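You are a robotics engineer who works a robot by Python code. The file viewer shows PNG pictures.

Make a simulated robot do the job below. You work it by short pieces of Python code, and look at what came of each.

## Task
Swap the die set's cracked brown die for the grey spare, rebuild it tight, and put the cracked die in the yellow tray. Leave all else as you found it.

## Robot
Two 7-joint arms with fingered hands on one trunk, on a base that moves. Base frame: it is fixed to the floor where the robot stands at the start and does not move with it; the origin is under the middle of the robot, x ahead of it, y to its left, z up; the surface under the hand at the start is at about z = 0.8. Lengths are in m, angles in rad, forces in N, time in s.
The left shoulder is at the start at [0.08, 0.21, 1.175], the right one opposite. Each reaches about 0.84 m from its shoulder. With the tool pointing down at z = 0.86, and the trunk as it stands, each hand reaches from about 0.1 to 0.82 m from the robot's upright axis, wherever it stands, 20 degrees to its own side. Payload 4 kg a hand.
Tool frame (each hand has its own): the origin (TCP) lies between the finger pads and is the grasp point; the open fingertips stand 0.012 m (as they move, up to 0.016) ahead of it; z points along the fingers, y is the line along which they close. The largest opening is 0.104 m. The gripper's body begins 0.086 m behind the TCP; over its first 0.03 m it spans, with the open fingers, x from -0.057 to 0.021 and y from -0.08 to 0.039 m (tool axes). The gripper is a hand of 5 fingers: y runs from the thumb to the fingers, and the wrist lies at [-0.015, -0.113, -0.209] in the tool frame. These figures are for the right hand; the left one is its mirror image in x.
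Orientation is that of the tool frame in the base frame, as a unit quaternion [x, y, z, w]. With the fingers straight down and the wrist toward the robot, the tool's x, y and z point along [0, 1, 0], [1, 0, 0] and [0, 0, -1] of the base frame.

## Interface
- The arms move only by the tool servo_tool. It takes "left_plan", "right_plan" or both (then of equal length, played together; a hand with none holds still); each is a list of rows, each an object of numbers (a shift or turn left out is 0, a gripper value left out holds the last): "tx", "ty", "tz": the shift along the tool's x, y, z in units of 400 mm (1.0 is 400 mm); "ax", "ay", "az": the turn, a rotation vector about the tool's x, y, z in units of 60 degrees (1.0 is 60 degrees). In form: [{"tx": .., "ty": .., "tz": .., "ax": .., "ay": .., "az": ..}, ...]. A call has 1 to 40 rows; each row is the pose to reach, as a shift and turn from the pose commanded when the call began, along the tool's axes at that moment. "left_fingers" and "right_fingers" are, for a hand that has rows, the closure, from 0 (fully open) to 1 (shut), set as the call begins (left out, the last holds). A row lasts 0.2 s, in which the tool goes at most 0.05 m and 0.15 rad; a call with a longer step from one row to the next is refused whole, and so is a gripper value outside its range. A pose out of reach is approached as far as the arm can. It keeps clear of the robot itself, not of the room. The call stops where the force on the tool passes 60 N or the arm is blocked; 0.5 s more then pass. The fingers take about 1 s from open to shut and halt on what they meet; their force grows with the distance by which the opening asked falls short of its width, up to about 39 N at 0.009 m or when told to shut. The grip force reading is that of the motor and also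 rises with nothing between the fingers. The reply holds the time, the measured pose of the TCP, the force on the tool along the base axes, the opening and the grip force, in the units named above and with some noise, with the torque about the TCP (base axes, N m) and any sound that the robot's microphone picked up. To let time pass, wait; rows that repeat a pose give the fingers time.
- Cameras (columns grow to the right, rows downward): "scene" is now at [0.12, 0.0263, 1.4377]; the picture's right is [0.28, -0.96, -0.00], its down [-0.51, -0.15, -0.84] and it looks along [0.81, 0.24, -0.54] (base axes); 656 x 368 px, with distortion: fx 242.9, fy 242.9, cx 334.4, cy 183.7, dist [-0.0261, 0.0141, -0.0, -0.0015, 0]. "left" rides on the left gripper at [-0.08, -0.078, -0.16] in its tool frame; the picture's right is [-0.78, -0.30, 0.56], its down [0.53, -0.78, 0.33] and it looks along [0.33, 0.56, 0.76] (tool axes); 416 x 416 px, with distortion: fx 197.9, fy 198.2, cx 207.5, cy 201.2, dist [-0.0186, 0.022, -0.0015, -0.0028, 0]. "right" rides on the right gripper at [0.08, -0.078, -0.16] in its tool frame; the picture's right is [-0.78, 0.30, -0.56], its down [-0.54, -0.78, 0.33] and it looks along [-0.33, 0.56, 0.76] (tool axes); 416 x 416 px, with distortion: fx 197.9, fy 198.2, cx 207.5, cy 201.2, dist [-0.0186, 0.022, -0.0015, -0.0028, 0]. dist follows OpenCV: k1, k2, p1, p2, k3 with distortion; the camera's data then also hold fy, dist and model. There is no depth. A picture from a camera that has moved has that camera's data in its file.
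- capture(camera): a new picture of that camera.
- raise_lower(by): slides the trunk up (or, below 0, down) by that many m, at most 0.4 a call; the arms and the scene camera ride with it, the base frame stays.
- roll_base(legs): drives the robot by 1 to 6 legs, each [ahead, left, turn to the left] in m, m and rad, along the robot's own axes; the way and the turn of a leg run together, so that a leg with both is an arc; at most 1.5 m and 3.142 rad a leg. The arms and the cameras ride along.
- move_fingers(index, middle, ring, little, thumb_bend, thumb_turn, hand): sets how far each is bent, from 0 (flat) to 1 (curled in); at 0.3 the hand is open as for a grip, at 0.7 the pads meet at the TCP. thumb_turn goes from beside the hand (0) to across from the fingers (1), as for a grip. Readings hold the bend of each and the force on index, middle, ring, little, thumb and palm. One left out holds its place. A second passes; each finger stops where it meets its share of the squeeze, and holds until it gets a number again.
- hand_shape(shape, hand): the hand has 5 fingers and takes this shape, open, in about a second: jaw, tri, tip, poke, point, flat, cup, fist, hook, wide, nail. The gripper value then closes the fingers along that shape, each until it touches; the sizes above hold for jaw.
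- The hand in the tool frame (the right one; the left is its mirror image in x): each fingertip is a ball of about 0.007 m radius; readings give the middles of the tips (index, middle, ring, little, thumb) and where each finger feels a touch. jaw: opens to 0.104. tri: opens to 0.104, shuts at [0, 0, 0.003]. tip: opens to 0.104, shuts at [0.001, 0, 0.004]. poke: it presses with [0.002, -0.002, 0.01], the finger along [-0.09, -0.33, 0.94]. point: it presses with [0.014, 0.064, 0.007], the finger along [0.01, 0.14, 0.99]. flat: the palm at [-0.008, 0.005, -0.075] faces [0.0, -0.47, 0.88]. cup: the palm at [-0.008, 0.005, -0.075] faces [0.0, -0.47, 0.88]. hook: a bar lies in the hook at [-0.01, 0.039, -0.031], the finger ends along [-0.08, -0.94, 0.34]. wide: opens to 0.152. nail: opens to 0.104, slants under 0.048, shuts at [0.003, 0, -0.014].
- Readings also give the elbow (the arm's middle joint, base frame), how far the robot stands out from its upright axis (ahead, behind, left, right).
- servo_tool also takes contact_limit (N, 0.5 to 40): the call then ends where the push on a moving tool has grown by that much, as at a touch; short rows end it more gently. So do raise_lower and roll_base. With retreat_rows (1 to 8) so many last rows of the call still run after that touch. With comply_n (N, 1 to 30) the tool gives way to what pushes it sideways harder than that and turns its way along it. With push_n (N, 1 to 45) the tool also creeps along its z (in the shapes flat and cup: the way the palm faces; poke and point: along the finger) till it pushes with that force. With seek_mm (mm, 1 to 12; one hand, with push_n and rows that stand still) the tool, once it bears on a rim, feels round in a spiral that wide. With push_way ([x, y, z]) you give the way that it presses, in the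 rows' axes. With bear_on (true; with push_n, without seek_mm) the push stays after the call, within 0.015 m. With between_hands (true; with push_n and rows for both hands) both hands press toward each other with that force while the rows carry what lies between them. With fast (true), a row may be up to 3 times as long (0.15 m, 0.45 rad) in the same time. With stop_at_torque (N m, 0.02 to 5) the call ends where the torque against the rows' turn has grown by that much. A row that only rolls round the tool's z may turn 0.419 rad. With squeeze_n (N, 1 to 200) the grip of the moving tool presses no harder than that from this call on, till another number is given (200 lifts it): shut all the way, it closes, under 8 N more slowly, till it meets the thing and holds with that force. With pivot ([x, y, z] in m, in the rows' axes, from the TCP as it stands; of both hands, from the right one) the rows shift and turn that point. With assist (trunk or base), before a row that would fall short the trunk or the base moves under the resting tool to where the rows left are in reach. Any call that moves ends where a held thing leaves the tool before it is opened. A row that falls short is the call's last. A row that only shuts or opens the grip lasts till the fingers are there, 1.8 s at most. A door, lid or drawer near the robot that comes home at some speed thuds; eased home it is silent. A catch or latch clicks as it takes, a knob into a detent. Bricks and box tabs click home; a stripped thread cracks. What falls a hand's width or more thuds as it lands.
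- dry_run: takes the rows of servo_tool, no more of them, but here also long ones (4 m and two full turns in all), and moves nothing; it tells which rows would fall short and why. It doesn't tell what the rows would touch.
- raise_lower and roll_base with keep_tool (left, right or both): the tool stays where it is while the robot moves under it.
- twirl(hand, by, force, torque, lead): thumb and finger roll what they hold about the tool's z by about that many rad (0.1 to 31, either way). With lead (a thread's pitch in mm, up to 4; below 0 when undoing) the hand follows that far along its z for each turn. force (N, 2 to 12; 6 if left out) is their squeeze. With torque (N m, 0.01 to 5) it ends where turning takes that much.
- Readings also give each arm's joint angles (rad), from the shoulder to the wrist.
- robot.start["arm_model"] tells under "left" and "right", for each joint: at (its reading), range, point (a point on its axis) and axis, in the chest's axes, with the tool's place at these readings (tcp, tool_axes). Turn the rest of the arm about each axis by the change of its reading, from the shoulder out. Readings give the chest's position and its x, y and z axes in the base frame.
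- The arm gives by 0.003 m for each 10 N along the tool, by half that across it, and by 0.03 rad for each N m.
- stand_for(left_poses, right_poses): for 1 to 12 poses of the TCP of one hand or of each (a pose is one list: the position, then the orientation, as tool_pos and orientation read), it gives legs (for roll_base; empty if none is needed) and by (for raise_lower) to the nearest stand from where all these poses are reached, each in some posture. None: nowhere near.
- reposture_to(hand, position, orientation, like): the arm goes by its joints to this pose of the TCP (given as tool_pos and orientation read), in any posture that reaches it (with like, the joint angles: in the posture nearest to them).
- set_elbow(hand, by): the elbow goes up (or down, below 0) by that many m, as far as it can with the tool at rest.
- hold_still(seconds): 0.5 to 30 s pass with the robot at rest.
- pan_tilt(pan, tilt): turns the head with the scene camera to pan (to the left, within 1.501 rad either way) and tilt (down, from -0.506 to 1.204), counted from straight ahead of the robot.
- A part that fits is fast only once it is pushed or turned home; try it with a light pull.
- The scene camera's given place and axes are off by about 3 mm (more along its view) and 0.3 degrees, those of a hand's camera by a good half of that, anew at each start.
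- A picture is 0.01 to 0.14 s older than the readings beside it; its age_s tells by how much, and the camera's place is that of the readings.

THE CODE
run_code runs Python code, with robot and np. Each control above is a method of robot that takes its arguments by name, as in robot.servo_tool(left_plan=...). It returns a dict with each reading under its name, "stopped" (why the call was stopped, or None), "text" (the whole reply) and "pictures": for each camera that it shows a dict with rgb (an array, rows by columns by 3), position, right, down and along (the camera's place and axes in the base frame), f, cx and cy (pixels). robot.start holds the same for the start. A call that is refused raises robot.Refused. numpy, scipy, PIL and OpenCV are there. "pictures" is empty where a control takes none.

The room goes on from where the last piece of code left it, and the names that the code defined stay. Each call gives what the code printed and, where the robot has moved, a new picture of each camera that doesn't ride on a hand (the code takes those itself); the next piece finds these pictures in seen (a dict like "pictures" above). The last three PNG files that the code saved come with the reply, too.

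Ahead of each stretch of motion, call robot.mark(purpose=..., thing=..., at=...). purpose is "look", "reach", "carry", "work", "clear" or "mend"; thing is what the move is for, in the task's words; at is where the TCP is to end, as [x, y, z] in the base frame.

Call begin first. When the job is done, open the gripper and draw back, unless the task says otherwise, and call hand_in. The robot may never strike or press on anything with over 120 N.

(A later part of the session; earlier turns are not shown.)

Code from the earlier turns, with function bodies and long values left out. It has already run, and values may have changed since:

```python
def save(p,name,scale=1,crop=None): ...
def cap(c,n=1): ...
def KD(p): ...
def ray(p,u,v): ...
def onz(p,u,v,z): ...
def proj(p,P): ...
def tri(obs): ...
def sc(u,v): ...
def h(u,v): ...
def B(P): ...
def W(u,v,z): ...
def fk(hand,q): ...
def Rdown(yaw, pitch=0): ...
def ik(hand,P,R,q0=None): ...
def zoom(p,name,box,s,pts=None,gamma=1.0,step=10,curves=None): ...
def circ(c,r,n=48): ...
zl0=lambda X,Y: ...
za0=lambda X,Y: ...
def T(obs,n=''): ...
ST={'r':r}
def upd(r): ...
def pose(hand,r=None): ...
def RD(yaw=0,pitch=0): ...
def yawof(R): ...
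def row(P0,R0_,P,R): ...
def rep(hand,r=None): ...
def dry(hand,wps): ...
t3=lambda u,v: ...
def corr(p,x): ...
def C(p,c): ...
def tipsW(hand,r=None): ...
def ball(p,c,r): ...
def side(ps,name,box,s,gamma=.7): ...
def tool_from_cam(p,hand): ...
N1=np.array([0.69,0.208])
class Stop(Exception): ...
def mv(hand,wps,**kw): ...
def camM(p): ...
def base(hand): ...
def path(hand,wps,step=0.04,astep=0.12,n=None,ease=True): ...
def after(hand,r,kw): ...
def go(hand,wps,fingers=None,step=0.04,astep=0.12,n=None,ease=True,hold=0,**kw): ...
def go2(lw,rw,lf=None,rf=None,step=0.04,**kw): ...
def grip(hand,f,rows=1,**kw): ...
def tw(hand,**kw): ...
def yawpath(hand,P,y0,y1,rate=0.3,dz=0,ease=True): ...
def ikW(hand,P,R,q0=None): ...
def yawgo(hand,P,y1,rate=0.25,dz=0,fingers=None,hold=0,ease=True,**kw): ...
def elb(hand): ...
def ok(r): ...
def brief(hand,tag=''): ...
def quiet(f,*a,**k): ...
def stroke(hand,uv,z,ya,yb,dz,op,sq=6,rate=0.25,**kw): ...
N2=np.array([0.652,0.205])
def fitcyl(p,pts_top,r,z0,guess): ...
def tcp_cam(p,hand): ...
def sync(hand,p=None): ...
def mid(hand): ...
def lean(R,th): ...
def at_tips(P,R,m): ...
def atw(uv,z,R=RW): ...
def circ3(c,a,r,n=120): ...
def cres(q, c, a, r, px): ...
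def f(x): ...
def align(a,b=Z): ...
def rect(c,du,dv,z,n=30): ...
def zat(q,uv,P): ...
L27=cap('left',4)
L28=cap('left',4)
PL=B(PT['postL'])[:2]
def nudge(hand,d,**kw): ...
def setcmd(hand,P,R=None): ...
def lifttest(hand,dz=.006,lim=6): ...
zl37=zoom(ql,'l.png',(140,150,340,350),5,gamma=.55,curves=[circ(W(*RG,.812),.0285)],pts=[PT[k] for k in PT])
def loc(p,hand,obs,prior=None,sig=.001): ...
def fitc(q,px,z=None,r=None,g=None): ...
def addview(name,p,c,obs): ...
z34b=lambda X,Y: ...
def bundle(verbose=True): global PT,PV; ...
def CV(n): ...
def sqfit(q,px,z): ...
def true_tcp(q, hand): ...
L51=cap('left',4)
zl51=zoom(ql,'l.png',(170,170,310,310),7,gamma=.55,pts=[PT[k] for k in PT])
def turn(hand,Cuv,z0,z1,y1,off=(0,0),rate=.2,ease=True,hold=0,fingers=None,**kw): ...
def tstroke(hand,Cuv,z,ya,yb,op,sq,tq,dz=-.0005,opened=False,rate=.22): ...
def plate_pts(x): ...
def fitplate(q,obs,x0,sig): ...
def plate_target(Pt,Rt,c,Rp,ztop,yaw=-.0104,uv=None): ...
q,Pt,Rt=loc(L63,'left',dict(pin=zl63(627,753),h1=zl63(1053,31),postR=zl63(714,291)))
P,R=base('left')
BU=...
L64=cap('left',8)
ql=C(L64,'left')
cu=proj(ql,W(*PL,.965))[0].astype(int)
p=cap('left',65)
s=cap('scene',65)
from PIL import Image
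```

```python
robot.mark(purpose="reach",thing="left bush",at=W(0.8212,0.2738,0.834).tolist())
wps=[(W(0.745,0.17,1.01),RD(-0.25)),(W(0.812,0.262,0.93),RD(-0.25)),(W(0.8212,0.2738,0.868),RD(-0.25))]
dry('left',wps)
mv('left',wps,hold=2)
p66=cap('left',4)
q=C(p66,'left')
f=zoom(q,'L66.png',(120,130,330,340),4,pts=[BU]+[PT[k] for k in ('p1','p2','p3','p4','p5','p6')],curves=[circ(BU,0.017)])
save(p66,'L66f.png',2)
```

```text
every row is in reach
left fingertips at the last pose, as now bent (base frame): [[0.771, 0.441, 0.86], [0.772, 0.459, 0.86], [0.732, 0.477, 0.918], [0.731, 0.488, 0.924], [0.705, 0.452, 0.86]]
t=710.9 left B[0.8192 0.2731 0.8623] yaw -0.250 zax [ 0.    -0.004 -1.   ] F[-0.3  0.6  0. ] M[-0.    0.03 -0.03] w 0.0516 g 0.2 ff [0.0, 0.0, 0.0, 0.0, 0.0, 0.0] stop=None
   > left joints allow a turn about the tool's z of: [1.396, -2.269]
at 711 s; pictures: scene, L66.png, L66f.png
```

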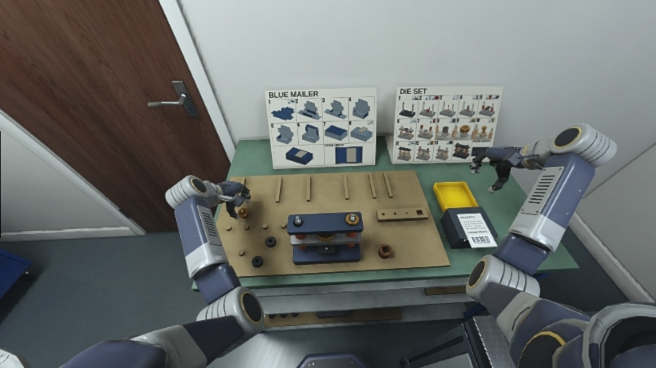

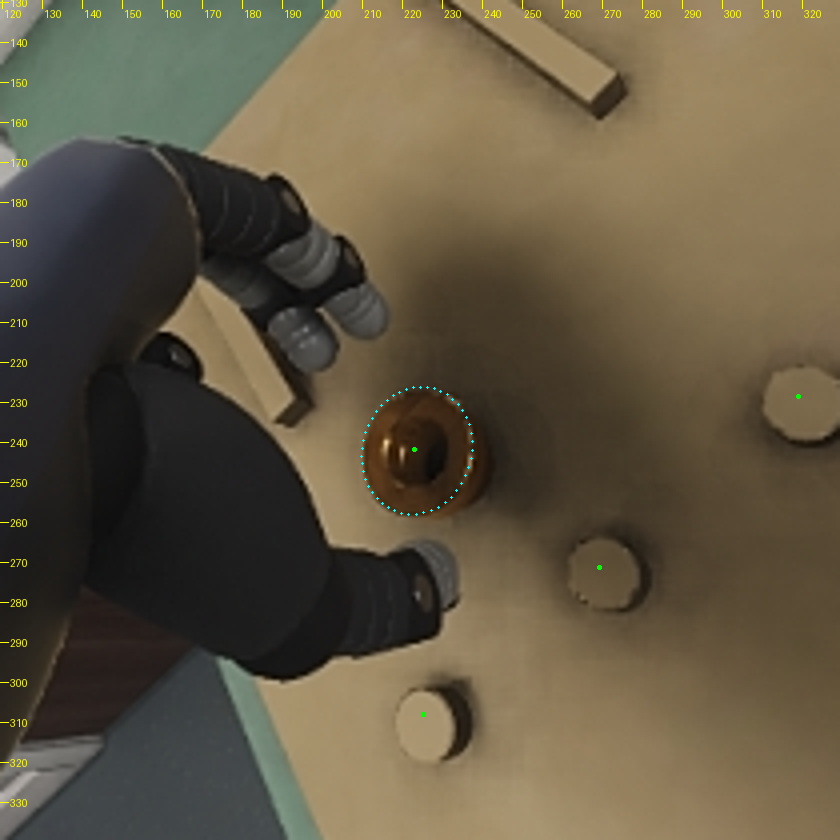

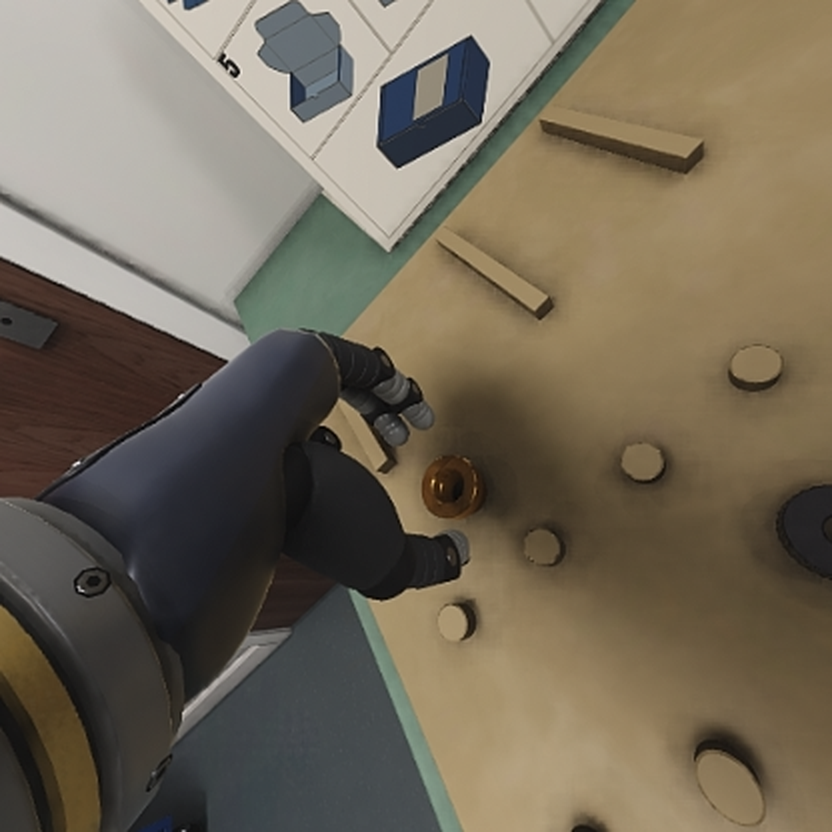

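```python
q,Pt,Rt=loc(p66,'left',{'p3':f(425,725),'p4':f(603,573),'p5':f(803,403),'p6':h(756,363)})
f2=zoom(q,'L66.png',(200,215,255,270),14,gamma=0.6,pts=[BU],curves=[circ(BU,0.0167),circ(BU,0.0085)],step=5)
print(B(pose('left')[0]))
```

```text
loc [0.8201 0.2727 0.8608] shift [ 0.0021 -0.0002 -0.0014] res px [-0.1 -0.6 -0.   0.4  0.4 -0.2 -0.2  0.2]
[0.8192 0.2731 0.8623]
at 711 s; pictures: L66.png
```

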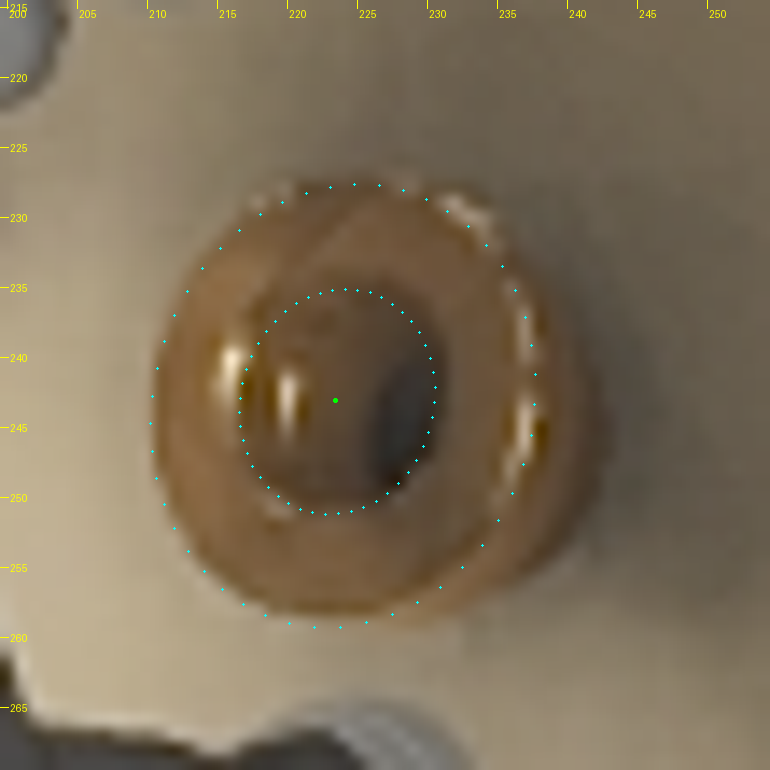

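```python
setcmd('left',Pt)
R=RD(-0.25)
G=BU-R@np.array([0,-0.002,0]);G[2]=0.8345
mv('left',[(G,R)],step=0.012,hold=1)
grip('left',1.0,squeeze_n=9)
print(tipsW('left') if True else '')
p67=cap('left',4)
q=C(p67,'left')
f=zoom(q,'L67.png',(180,180,270,290),8,gamma=0.6,pts=[BU],curves=[circ(BU,0.0167),circ(BU,0.0085)])
```

```text
t=711.8 left B[0.8244 0.2731 0.8369] yaw -0.250 zax [ 0.    -0.004 -1.   ] F[-0.7 -0.8  1. ] M[-0.03  0.02 -0.01] w 0.0516 g 0.1 ff [0.1, 0.0, 0.0, 0.0, 0.0, 0.0] stop=None
   > left joints allow a turn about the tool's z of: [1.222, -2.269]
t=713.9 left B[0.8243 0.2728 0.8369] yaw -0.250 zax [ 0.    -0.004 -1.   ] F[-1.4  0.   0. ] M[ 0.01 -0.01  0.02] w 0.0269 g 8.5 ff [4.8, 4.4, 0.0, 0.1, 8.6, 0.0] stop=None
   > left joints allow a turn about the tool's z of: [1.222, -2.269]
[[0.7589 0.4431 0.8329]
 [0.7592 0.4588 0.8342]
 [0.7358 0.4766 0.8962]
 [0.7344 0.4886 0.9028]
 [0.7166 0.4516 0.8338]]
at 714 s; pictures: scene, L67.png
```

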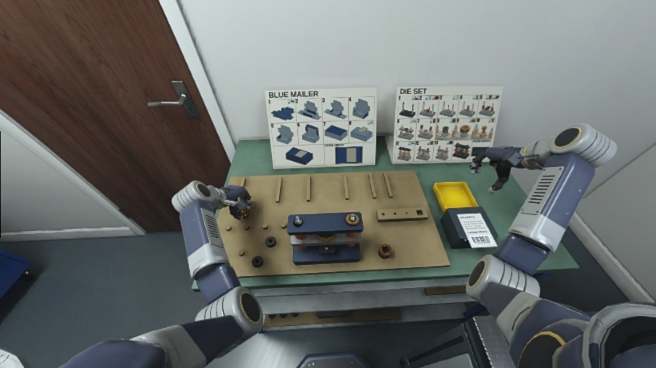

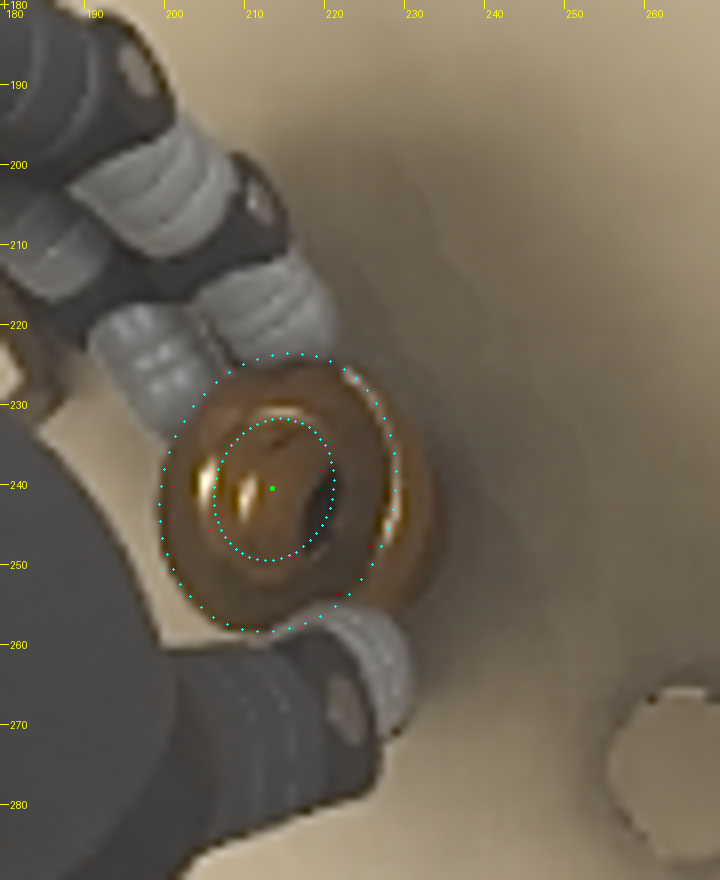

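```python
PLb=B(PT['postL']);R=RD(-0.25)
off=R@np.array([0,0.002,0])
robot.mark(purpose="carry",thing="left bush onto the left post",at=(W(PLb[0],PLb[1],0.972)+off).tolist())
wps=[(W(0.820,0.270,0.875),R),(W(0.775,0.19,0.99),R),(W(0.705,0.09,1.028),R),(W(PLb[0],PLb[1],1.020)+off,R)]
dry('left',wps)
mv('left',wps,hold=2,squeeze_n=9)
p68=cap('left',4)
q=C(p68,'left')
f=zoom(q,'L68.png',(180,190,290,300),8,gamma=0.6,pts=[PT['postL']])
save(p68,'L68f.png',2)
```

```text
every row is in reach
left fingertips at the last pose, as now bent (base frame): [[0.675, 0.217, 1.02], [0.675, 0.233, 1.021], [0.651, 0.251, 1.084], [0.651, 0.262, 1.089], [0.633, 0.226, 1.021]]
t=716.7 left B[0.6924 0.0711 1.0232] yaw -0.247 zax [ 0.  0. -1.] F[ 0.2  0.5 -1.4] M[0.02 0.04 0.04] w 0.0272 g 9.3 ff [4.5, 4.0, 0.1, 0.0, 8.4, 0.1] stop=None
   > left joints allow a turn about the tool's z of: [3.665, -3.316]
at 717 s; pictures: scene, L68.png, L68f.png
```

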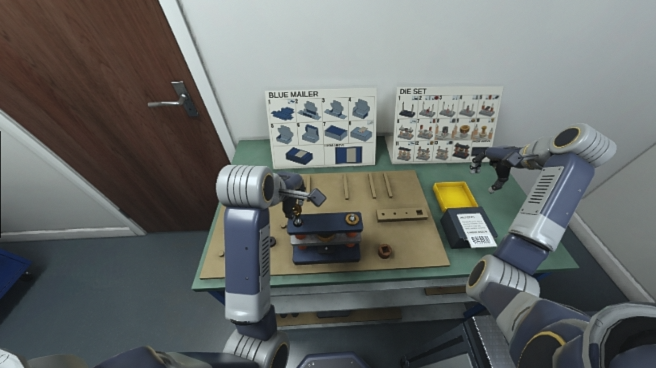

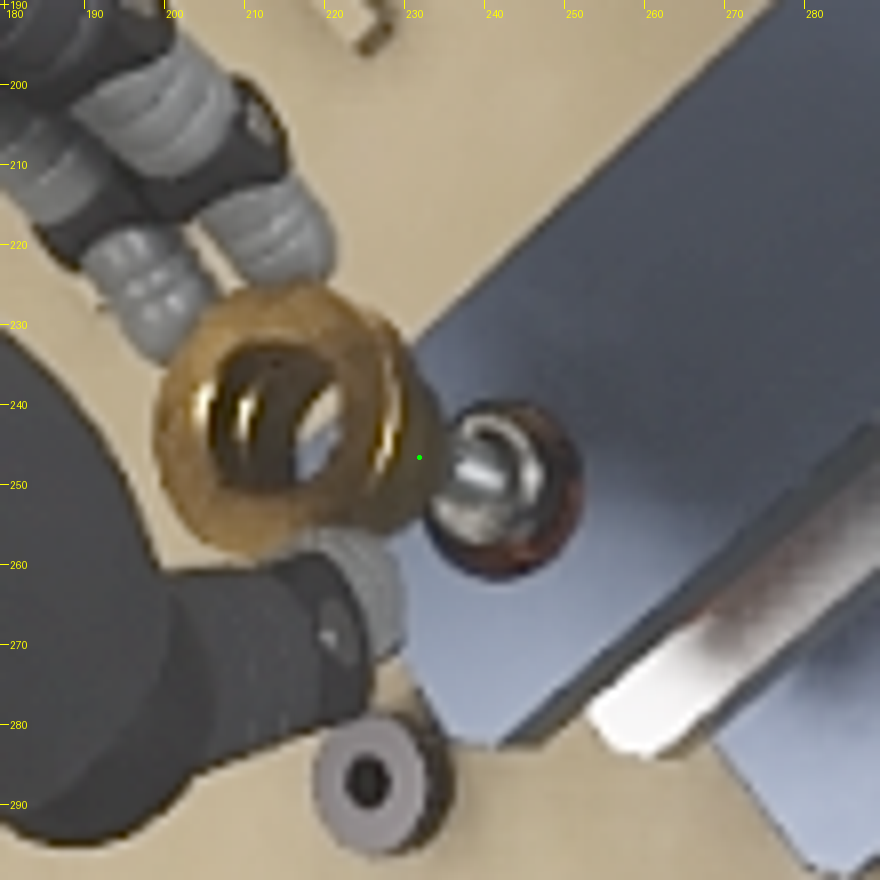

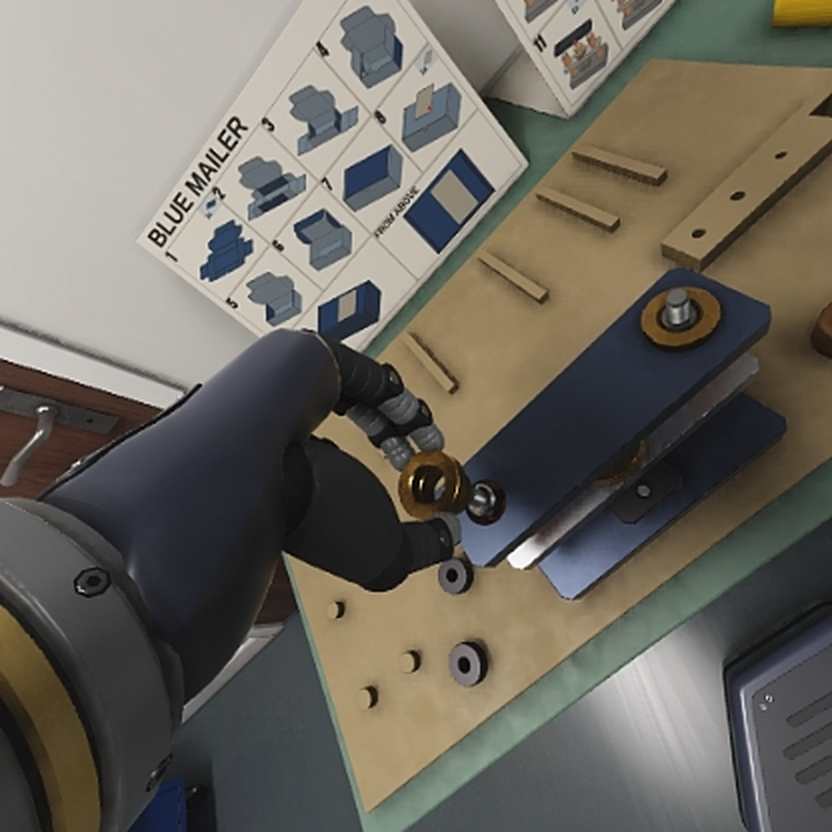

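```python
q,Pt,Rt=loc(p68,'left',{'postR':h(677,297),'pin':h(643,490),'h1':h(698,233),'h2':h(737,195),'p1':h(366,696),'p2':h(409,660),'p3':h(335,608)})
zt=Pt[2]+0.0002
cb,rb=fitc(q,[f(154,430),f(170,360),f(215,305),f(280,280),f(345,300),f(170,500),f(215,545),f(260,557)],r=0.0167,g=np.array([0,0,zt]))
cb2,rb2=fitc(q,[f(154,430),f(170,360),f(215,305),f(280,280),f(345,300),f(170,500),f(215,545),f(260,557)],z=zt)
ci,ri=fitc(q,[f(210,425),f(225,370),f(275,340),f(325,360),f(342,410),f(320,470),f(270,494),f(225,475)],z=zt)
ch,rh=fitc(q,[f(500,399),f(550,415),f(583,480),f(560,555),f(500,580),f(445,555),f(423,510),f(455,412)],z=0.9593)
print(B(PT['postL']))
cbb=cb2.copy();cbb[2]-=0.024
f=zoom(q,'L68.png',(190,215,265,275),12,gamma=0.6,pts=[PT['postL'],ci,ch],curves=[circ(cb2,rb2),circ(cbb,0.0125),circ(cb2-[0,0,.009],rb2),circ(ch,rh),circ(np.r_[PT['postL'][:2],0.9675],0.008)])
```

```text
loc [0.6921 0.0714 1.0241] shift [0.0002 0.0007 0.0009] res px [-0.  -0.1  0.  -0.4 -0.3 -0.1 -0.1  0.1  0.3  0.4 -0.1  0.3  0.   0.1]
circle [0.6907 0.073  1.0221] 0.0167 rms mm 0.09
circle [0.6894 0.0722 1.0243] 0.0165 rms mm 0.08
circle [0.6886 0.0715 1.0243] 0.0093 rms mm 0.13
circle [0.6896 0.0711 0.9593] 0.0135 rms mm 0.25
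[0.6893 0.07   0.9855]
at 717 s; pictures: L68.png
```

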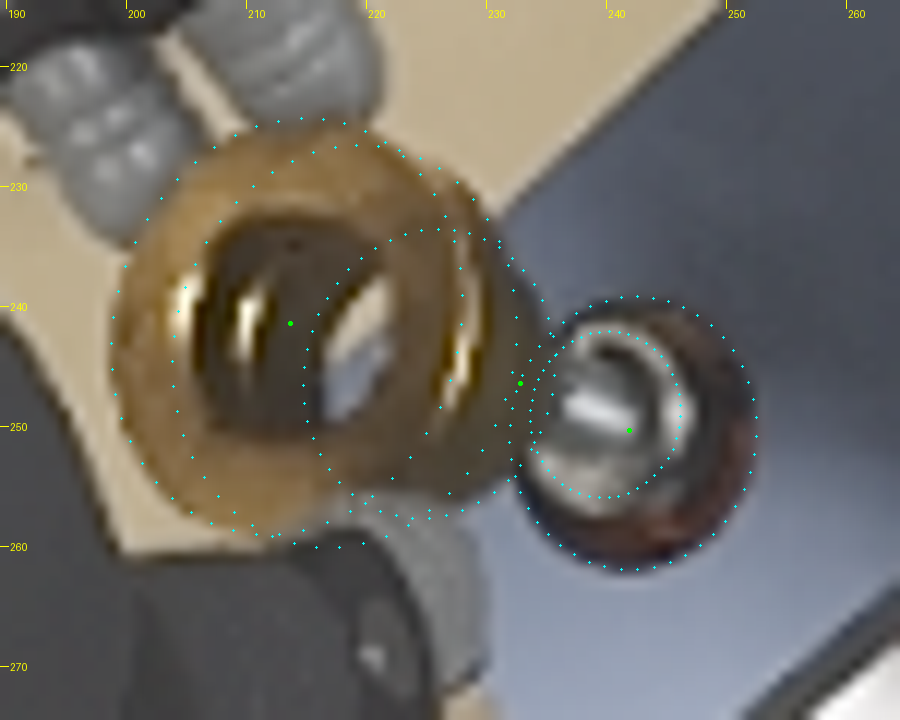

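```python
setcmd('left',Pt)
P1=Pt+W(-0.0004,-0.0014,0);
Pa=P1.copy();Pa[2]=1.008
Pb=P1.copy();Pb[2]=0.9675
r=go('left',[(Pa,R),(Pb,R)],step=0.005,ease=False,contact_limit=5,squeeze_n=9,hold=1)
p69=cap('left',4)
q=C(p69,'left')
f=zoom(q,'L69.png',(170,180,280,290),8,gamma=0.6,pts=[PT['postL']],curves=[circ(np.r_[PT['postL'][:2],0.9685],0.0166)])
```

```text
t=720.0 left B[0.6913 0.069  0.9705] yaw -0.250 zax [ 0.001 -0.006 -1.   ] F[-0.4  0.4 -1.2] M[0.01 0.02 0.  ] w 0.0266 g 8.7 ff [4.1, 3.1, 0.0, 0.0, 7.5, 0.1] stop=stopped in row 13 (left hand): the force on the tool changed by as much as was asked; the commanded pose now lies on the row's line, as far along as the tool got
   > left joints allow a turn about the tool's z of: [3.665, -3.316]
   > stopped in row 13 (left hand): the force on the tool changed by as much as was asked; the commanded pose now lies on the row's line, as far along as the tool got
at 720 s; pictures: scene, L69.png
```

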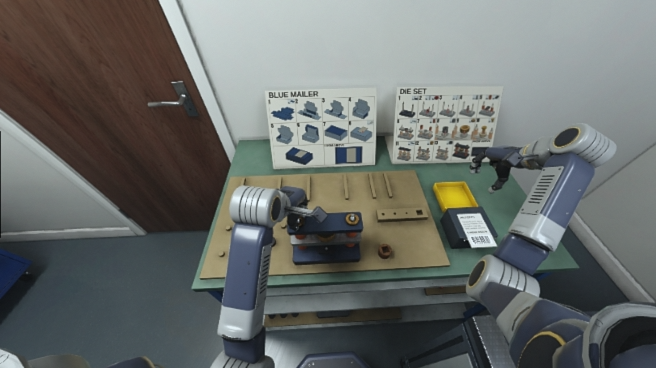

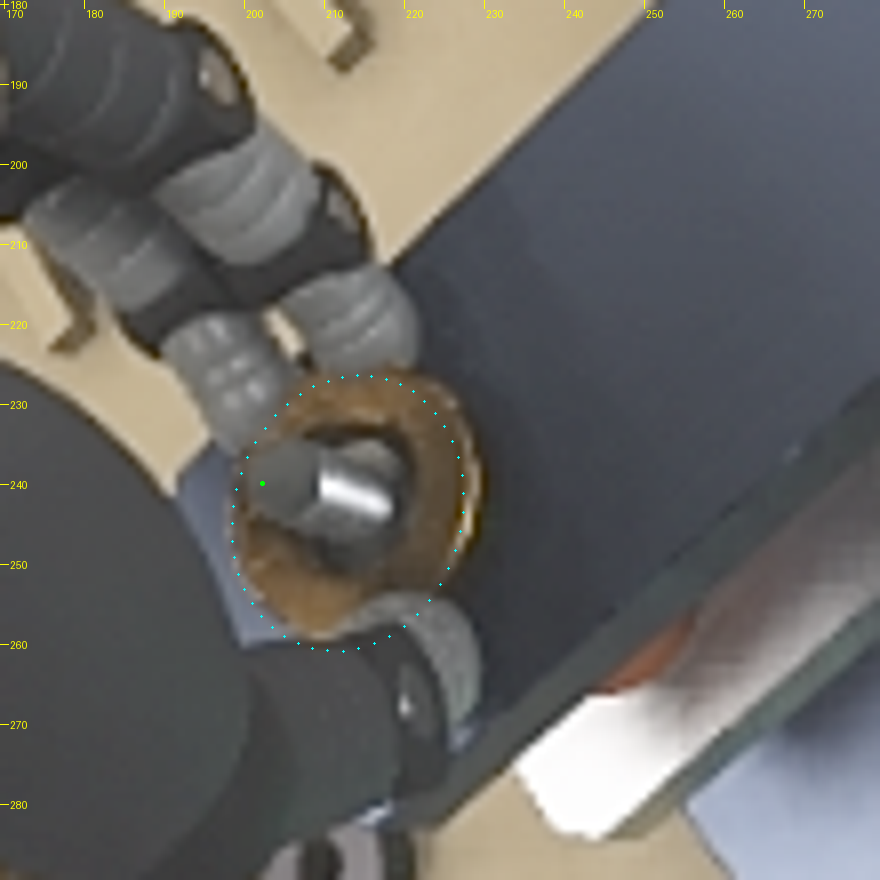

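```python
import linecache,re
ks=list(linecache.cache.keys())
print(len(ks),ks[:3],ks[-3:])
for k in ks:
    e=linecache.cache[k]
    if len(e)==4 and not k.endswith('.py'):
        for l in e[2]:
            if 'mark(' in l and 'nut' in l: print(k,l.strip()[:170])
print(ST['r']['left_joints'] if 'left_joints' in ST['r'] else [k for k in ST['r'].keys()])
```

```text
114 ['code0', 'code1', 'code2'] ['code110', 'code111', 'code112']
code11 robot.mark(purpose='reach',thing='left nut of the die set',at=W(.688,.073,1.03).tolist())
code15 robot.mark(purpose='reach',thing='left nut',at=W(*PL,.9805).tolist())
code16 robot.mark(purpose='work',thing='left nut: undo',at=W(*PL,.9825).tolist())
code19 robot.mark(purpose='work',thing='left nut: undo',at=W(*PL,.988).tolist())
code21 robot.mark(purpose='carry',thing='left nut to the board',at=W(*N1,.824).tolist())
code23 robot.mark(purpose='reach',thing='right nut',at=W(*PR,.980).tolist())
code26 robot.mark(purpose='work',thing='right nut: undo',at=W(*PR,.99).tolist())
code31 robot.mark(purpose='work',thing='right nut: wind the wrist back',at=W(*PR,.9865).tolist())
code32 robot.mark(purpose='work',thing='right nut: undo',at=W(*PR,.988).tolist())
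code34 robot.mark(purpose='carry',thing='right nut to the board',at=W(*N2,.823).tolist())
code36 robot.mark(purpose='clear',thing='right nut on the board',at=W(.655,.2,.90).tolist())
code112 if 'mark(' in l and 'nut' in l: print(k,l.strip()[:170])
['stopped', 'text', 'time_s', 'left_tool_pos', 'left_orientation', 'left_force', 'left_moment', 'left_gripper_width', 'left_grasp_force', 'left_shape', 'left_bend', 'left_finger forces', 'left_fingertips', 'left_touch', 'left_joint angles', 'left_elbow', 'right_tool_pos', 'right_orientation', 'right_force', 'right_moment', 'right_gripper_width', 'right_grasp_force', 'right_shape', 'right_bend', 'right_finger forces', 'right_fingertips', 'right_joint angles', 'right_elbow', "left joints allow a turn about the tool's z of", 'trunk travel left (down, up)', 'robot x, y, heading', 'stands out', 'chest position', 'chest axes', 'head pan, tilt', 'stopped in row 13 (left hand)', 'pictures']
at 720 s; pictures: none, as the robot has not moved
```

```python
print(N1,N2)
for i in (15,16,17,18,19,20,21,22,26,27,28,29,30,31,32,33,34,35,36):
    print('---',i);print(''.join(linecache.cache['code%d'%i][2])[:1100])
print(ST['r']['left_joint angles'],B(ST['r']['left_elbow']))
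for j in robot.start['arm_model']['left']['joints'] if 'joints' in robot.start['arm_model']['left'] else robot.start['arm_model']['left'].items(): print(j)
```

```text
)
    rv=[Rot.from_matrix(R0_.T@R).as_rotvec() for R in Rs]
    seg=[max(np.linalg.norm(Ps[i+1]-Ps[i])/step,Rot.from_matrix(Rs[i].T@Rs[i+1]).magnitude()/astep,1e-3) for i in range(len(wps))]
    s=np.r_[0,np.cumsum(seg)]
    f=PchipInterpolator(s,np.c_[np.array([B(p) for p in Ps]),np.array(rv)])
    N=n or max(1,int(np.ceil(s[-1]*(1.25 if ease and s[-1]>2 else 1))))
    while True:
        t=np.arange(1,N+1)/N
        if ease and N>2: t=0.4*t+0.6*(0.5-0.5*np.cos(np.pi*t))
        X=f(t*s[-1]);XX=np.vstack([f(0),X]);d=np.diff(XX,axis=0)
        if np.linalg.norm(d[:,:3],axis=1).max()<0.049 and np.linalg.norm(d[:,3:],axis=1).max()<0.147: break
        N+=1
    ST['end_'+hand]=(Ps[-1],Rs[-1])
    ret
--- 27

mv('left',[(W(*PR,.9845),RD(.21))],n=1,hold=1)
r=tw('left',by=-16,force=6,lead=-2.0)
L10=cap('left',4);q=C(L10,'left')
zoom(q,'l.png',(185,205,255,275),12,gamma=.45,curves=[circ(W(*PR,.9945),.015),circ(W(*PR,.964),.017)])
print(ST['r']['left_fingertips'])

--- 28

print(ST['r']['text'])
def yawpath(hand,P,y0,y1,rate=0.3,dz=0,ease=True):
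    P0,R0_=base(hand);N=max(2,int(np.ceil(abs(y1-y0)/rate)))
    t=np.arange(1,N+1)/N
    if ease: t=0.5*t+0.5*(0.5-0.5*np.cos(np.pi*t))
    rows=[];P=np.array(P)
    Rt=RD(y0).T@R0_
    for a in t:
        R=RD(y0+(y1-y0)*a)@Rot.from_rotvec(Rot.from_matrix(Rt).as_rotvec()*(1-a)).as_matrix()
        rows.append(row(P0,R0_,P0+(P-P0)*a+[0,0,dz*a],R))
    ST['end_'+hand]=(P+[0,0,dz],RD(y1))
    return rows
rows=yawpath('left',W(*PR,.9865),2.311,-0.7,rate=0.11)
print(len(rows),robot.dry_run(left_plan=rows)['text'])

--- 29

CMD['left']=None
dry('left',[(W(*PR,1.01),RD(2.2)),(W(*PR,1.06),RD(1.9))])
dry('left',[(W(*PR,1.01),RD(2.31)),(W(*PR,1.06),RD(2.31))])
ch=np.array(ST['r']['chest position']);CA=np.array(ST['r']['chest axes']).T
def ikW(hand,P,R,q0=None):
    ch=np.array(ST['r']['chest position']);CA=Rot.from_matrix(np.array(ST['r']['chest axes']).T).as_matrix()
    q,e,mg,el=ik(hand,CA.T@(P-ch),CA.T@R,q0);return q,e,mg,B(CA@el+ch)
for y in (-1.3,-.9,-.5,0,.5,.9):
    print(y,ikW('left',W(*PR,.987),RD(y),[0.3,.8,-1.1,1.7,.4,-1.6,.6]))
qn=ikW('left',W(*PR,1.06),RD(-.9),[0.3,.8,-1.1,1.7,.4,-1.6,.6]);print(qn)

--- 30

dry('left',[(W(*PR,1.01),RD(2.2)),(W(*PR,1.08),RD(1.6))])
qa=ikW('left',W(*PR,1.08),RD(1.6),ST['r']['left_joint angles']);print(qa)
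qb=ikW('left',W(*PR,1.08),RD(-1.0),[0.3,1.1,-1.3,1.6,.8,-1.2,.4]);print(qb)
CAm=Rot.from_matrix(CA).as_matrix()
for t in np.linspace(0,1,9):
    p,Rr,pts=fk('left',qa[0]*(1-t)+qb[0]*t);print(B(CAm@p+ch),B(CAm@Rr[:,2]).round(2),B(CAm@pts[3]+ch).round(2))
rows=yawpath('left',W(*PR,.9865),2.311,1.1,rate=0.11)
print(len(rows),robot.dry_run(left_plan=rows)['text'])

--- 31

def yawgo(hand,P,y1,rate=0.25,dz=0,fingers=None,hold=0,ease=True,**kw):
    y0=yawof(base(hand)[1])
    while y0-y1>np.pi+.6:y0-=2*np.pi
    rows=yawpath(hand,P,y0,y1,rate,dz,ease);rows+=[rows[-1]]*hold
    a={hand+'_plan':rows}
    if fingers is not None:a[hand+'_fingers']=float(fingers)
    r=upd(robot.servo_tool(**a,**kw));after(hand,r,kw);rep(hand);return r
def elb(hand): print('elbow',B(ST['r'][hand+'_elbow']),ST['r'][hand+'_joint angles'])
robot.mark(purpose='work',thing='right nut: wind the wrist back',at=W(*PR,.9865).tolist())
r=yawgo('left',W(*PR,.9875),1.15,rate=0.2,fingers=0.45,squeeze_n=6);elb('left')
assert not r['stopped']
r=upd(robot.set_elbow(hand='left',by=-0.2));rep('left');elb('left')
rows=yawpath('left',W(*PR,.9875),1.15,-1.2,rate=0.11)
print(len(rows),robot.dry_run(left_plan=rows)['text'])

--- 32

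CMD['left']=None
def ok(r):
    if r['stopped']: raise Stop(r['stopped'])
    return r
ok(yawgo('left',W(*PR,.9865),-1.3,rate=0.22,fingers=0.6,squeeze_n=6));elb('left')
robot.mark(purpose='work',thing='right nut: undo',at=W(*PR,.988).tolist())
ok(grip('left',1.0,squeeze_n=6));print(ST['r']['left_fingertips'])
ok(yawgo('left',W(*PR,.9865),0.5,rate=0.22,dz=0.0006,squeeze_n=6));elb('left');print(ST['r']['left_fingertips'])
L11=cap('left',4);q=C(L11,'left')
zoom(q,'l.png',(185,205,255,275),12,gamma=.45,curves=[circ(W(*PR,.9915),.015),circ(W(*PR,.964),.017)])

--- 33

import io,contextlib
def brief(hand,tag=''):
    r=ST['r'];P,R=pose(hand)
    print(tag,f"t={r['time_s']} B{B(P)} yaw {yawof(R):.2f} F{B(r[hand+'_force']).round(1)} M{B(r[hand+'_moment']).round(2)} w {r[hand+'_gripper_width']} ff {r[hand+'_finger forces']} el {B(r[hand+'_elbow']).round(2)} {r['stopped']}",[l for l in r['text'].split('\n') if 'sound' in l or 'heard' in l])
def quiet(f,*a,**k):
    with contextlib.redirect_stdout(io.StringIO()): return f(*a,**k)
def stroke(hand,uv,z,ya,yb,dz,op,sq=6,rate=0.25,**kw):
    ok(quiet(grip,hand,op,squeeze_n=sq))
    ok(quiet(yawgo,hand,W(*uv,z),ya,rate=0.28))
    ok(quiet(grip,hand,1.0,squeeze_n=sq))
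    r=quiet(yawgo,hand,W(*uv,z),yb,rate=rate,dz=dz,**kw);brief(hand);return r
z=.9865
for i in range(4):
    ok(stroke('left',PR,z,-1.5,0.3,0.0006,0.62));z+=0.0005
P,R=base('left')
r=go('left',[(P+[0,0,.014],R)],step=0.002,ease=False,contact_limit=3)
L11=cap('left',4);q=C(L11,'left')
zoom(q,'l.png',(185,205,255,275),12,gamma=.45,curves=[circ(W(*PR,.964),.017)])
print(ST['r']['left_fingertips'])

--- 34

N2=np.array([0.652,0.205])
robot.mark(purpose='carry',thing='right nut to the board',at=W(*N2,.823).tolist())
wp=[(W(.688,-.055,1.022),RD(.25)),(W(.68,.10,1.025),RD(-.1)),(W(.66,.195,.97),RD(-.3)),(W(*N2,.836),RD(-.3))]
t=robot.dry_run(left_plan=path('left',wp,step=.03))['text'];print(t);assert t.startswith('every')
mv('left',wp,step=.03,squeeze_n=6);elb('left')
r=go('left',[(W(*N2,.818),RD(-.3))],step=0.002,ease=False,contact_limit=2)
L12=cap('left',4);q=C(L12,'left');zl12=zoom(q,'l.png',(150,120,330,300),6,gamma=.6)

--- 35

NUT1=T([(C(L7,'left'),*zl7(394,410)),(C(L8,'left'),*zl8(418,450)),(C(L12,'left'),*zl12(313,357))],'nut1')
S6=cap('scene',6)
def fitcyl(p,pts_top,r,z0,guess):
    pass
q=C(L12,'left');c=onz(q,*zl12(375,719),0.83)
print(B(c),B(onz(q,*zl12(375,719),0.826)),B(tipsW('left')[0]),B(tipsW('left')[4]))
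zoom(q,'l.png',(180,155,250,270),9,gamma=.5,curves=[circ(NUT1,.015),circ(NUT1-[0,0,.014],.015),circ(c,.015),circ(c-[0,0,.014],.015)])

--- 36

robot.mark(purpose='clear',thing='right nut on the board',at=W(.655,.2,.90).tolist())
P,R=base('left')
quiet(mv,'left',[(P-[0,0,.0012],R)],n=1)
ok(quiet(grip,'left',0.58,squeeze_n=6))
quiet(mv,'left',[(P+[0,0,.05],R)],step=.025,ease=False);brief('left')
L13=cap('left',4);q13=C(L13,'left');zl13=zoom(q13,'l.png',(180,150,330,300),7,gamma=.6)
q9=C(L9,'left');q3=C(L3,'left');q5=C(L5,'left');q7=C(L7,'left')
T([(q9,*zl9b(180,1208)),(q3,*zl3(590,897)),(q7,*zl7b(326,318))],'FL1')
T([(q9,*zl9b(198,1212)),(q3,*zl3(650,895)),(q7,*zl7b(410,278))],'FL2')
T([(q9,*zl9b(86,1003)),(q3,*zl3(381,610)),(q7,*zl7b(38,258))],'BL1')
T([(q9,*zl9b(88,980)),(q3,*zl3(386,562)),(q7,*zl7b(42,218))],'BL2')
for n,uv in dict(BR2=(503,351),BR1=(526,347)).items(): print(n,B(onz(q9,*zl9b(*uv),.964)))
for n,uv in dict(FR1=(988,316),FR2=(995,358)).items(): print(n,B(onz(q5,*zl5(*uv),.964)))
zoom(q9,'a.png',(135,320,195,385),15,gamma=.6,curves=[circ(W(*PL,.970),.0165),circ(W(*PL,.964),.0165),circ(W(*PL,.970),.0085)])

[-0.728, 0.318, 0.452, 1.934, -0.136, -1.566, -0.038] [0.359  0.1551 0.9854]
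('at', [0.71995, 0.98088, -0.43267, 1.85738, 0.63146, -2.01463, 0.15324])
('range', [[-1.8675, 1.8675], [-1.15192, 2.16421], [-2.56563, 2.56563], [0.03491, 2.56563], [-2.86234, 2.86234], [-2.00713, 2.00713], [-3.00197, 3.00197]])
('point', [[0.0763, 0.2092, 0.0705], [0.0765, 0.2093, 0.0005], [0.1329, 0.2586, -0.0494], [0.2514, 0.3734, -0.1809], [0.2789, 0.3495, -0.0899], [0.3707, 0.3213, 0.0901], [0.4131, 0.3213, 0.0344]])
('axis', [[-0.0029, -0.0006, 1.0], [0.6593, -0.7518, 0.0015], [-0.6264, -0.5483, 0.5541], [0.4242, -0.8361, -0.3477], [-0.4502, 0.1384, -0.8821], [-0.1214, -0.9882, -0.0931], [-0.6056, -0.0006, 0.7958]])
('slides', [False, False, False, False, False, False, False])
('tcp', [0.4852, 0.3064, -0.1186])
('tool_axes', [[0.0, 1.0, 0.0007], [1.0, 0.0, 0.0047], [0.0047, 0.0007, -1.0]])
at 720 s; pictures: none, as the robot has not moved
```

```python
P,_=pose('left');R=RD(-0.25);setcmd('left',P,R)
robot.mark(purpose="clear",thing="left bush",at=(P+[0,0,0.04]).tolist())
ok(quiet(grip,'left',0.56,squeeze_n=6));brief('left')
quiet(mv,'left',[(P+[0,0,0.012],R),(P+W(0.002,0.008,0.042),R)],step=0.02,ease=False);brief('left')
p70=cap('left',4)
q=C(p70,'left')
f=zoom(q,'L70.png',(190,180,390,300),6,gamma=0.6,pts=[PT['postL'],PT['postR']],curves=[circ(np.r_[PT['postL'][:2],0.9685],0.0166),circ(np.r_[PT['postL'][:2],0.9593],0.0166)])
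save(p70,'L70f.png',2)
```

```text
t=721.3 B[0.6916 0.069  0.9708] yaw -0.25 F[ 0.4 -0.5  0.3] M[-0.02  0.01  0.01] w 0.0462 ff [0.0, 0.0, 0.1, 0.1, 0.0, 0.1] el [0.36 0.15 0.98] None []
 t=722.5 B[0.6942 0.0784 1.0128] yaw -0.25 F[-0.4  0.7  0. ] M[ 0.01 -0.02 -0.01] w 0.046 ff [0.0, 0.0, 0.0, 0.0, 0.1, 0.0] el [0.39 0.14 1.  ] None []
at 722 s; pictures: scene, L70.png, L70f.png
```

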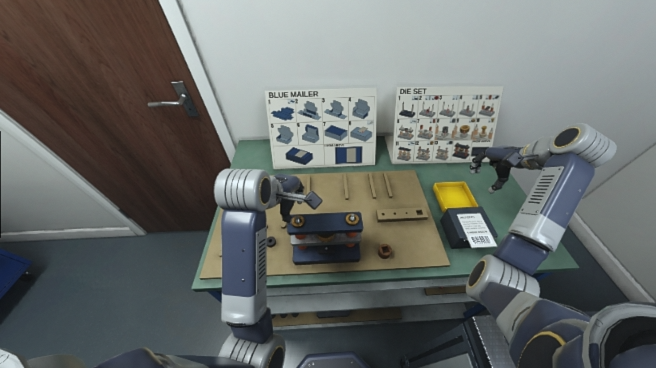

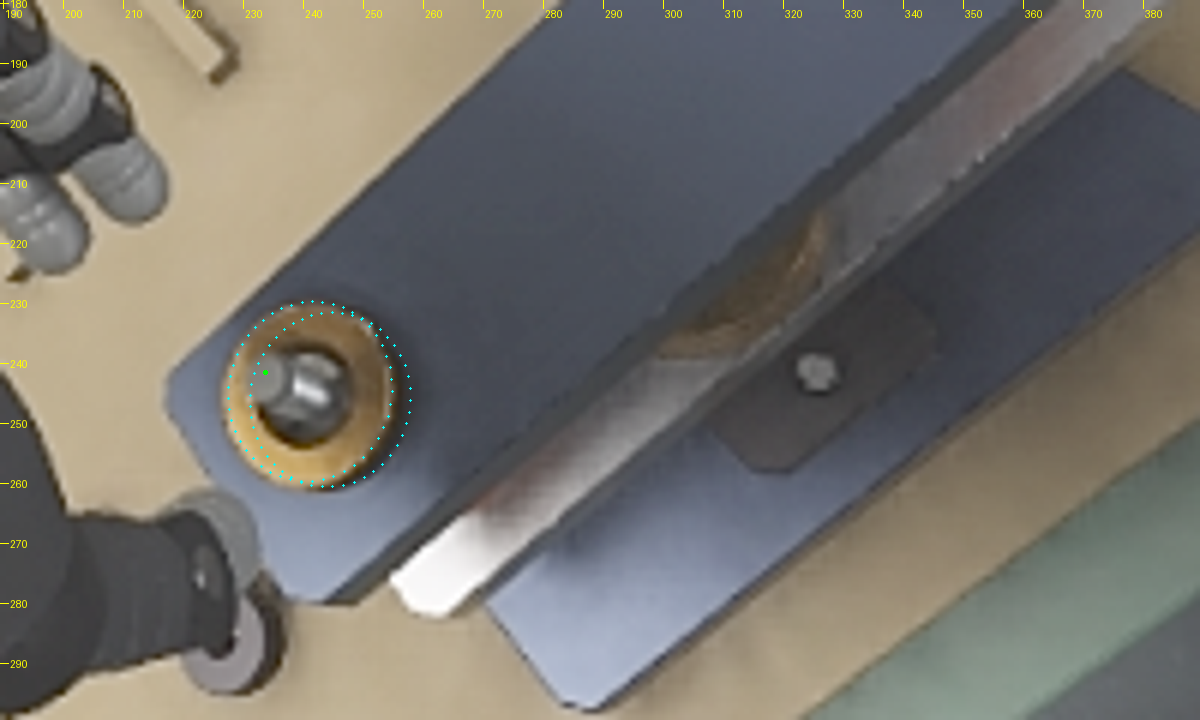

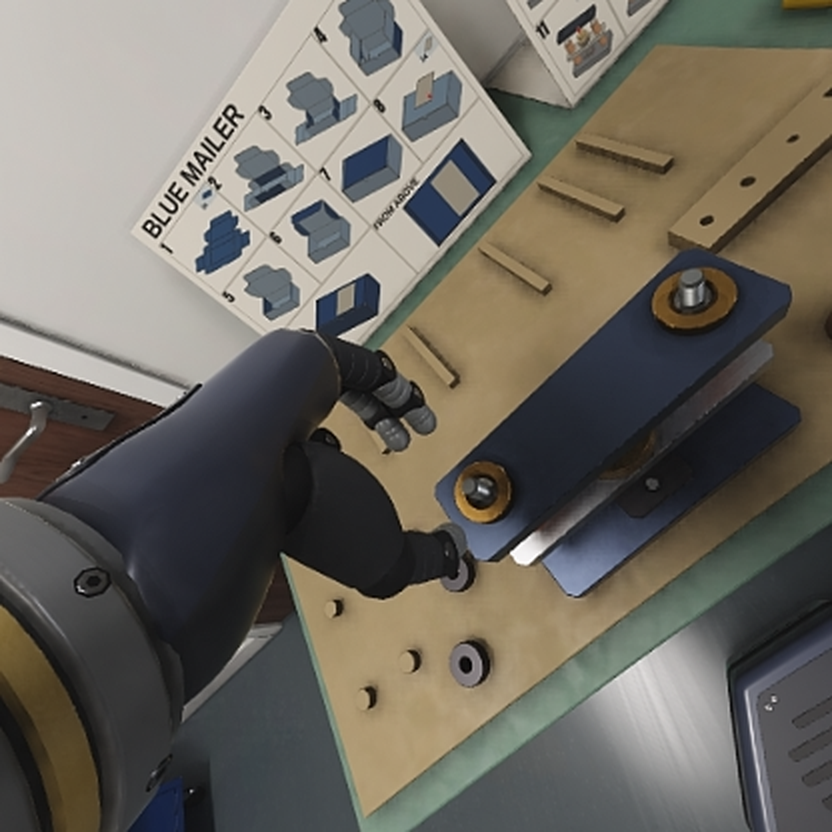

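```python
q,Pt,Rt=loc(p70,'left',{'postR':h(692,277),'postL':f(262,381),'pin':f(818,371),'h1':h(707,219),'h2':h(748,181),'p1':h(366,698),'p2':h(409,660),'p3':h(333,608)})
cL=np.r_[PT['postL'][:2],0.9685];cR=np.r_[PT['postR'][:2],0.9685]
fa=zoom(q,'La.png',(220,222,266,268),16,gamma=0.6,pts=[PT['postL']],curves=[circ(cL,0.0166),circ(cL-[0,0,.0092],0.0166)],step=5)
fb=zoom(q,'Lb.png',(320,122,376,178),14,gamma=0.6,pts=[PT['postR']],curves=[circ(cR,0.0166),circ(cR-[0,0,.0092],0.0166)],step=5)
```

```text
loc [0.6945 0.0776 1.0138] shift [ 0.001  -0.0006 -0.    ] res px [-0.1 -0.1  0.8 -0.3 -0.1 -0.  -0.2  0.5  0.  -0.2 -0.6  0.  -0.3  0.5
 -0.1 -0.4]
at 722 s; pictures: La.png, Lb.png
```

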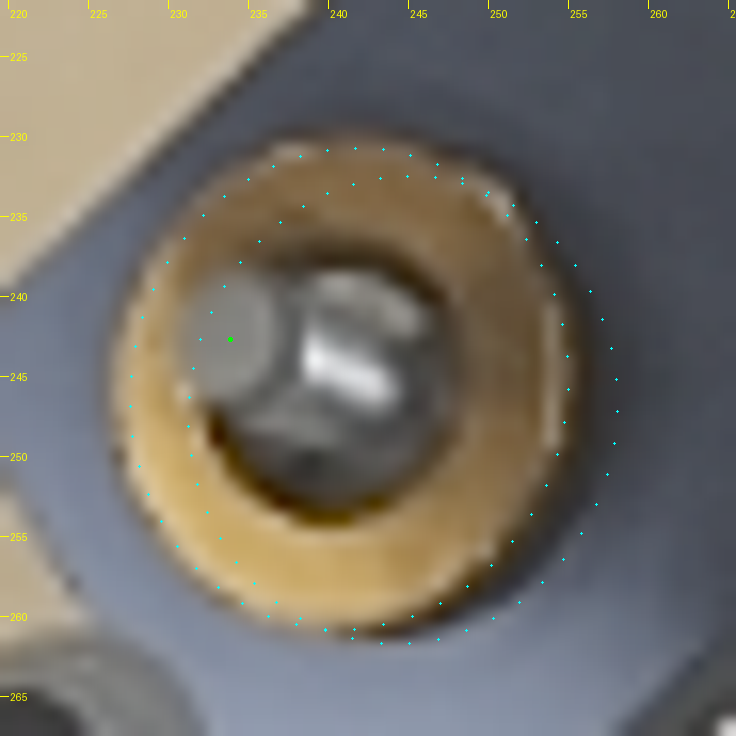

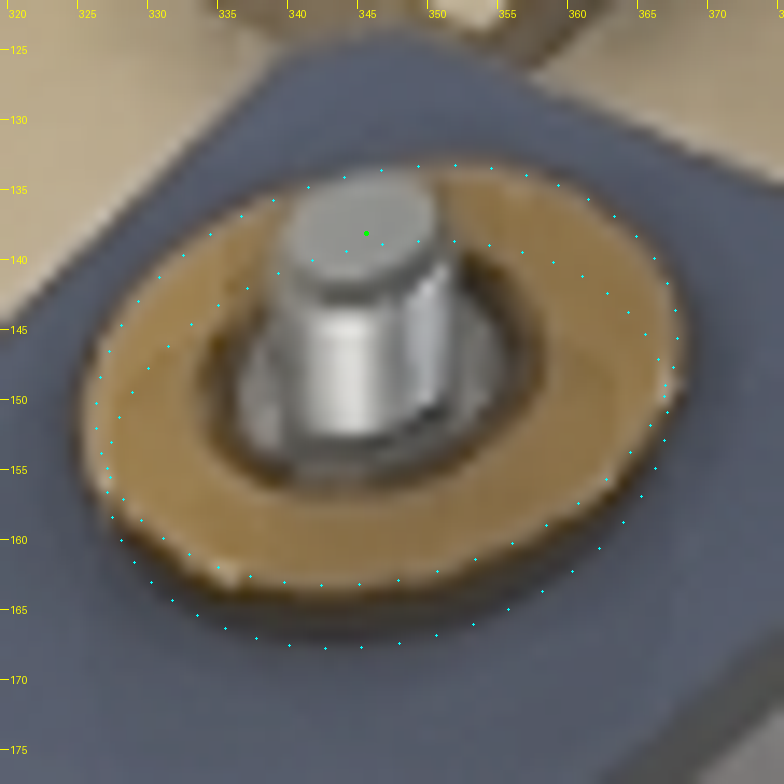

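```python
setcmd('left',Pt)
R=RD(-0.35)
robot.mark(purpose="reach",thing="left nut",at=W(0.713,0.170,0.8245).tolist())
wps=[(W(0.706,0.15,1.0),RD(-0.3)),(W(0.713,0.174,0.93),R),(W(0.713,0.171,0.852),R)]
dry('left',wps)
mv('left',wps,hold=2,fingers=0.57,squeeze_n=6)
p71=cap('left',4)
q=C(p71,'left')
NB=W(0.711,0.171,0.827)
f=zoom(q,'L71.png',(150,130,330,340),5,gamma=0.6,pts=[NB]+[PT[k] for k in ('p1','p2','p3','p4','p5','p6')],curves=[circ(NB,0.015)])
save(p71,'L71f.png',2)
```

```text
every row is in reach
left fingertips at the last pose, as now bent (base frame): [[0.685, 0.313, 0.846], [0.687, 0.331, 0.846], [0.652, 0.352, 0.906], [0.653, 0.363, 0.912], [0.626, 0.33, 0.847]]
t=724.5 left B[0.7116 0.17   0.8512] yaw -0.350 zax [ 0.  0. -1.] F[-0.2 -1.  -0.1] M[-0.   -0.02  0.  ] w 0.0457 g 0.1 ff [0.0, 0.1, 0.1, 0.1, 0.1, 0.0] stop=None
   > left joints allow a turn about the tool's z of: [3.142, -3.491]
at 725 s; pictures: scene, L71.png, L71f.png
```

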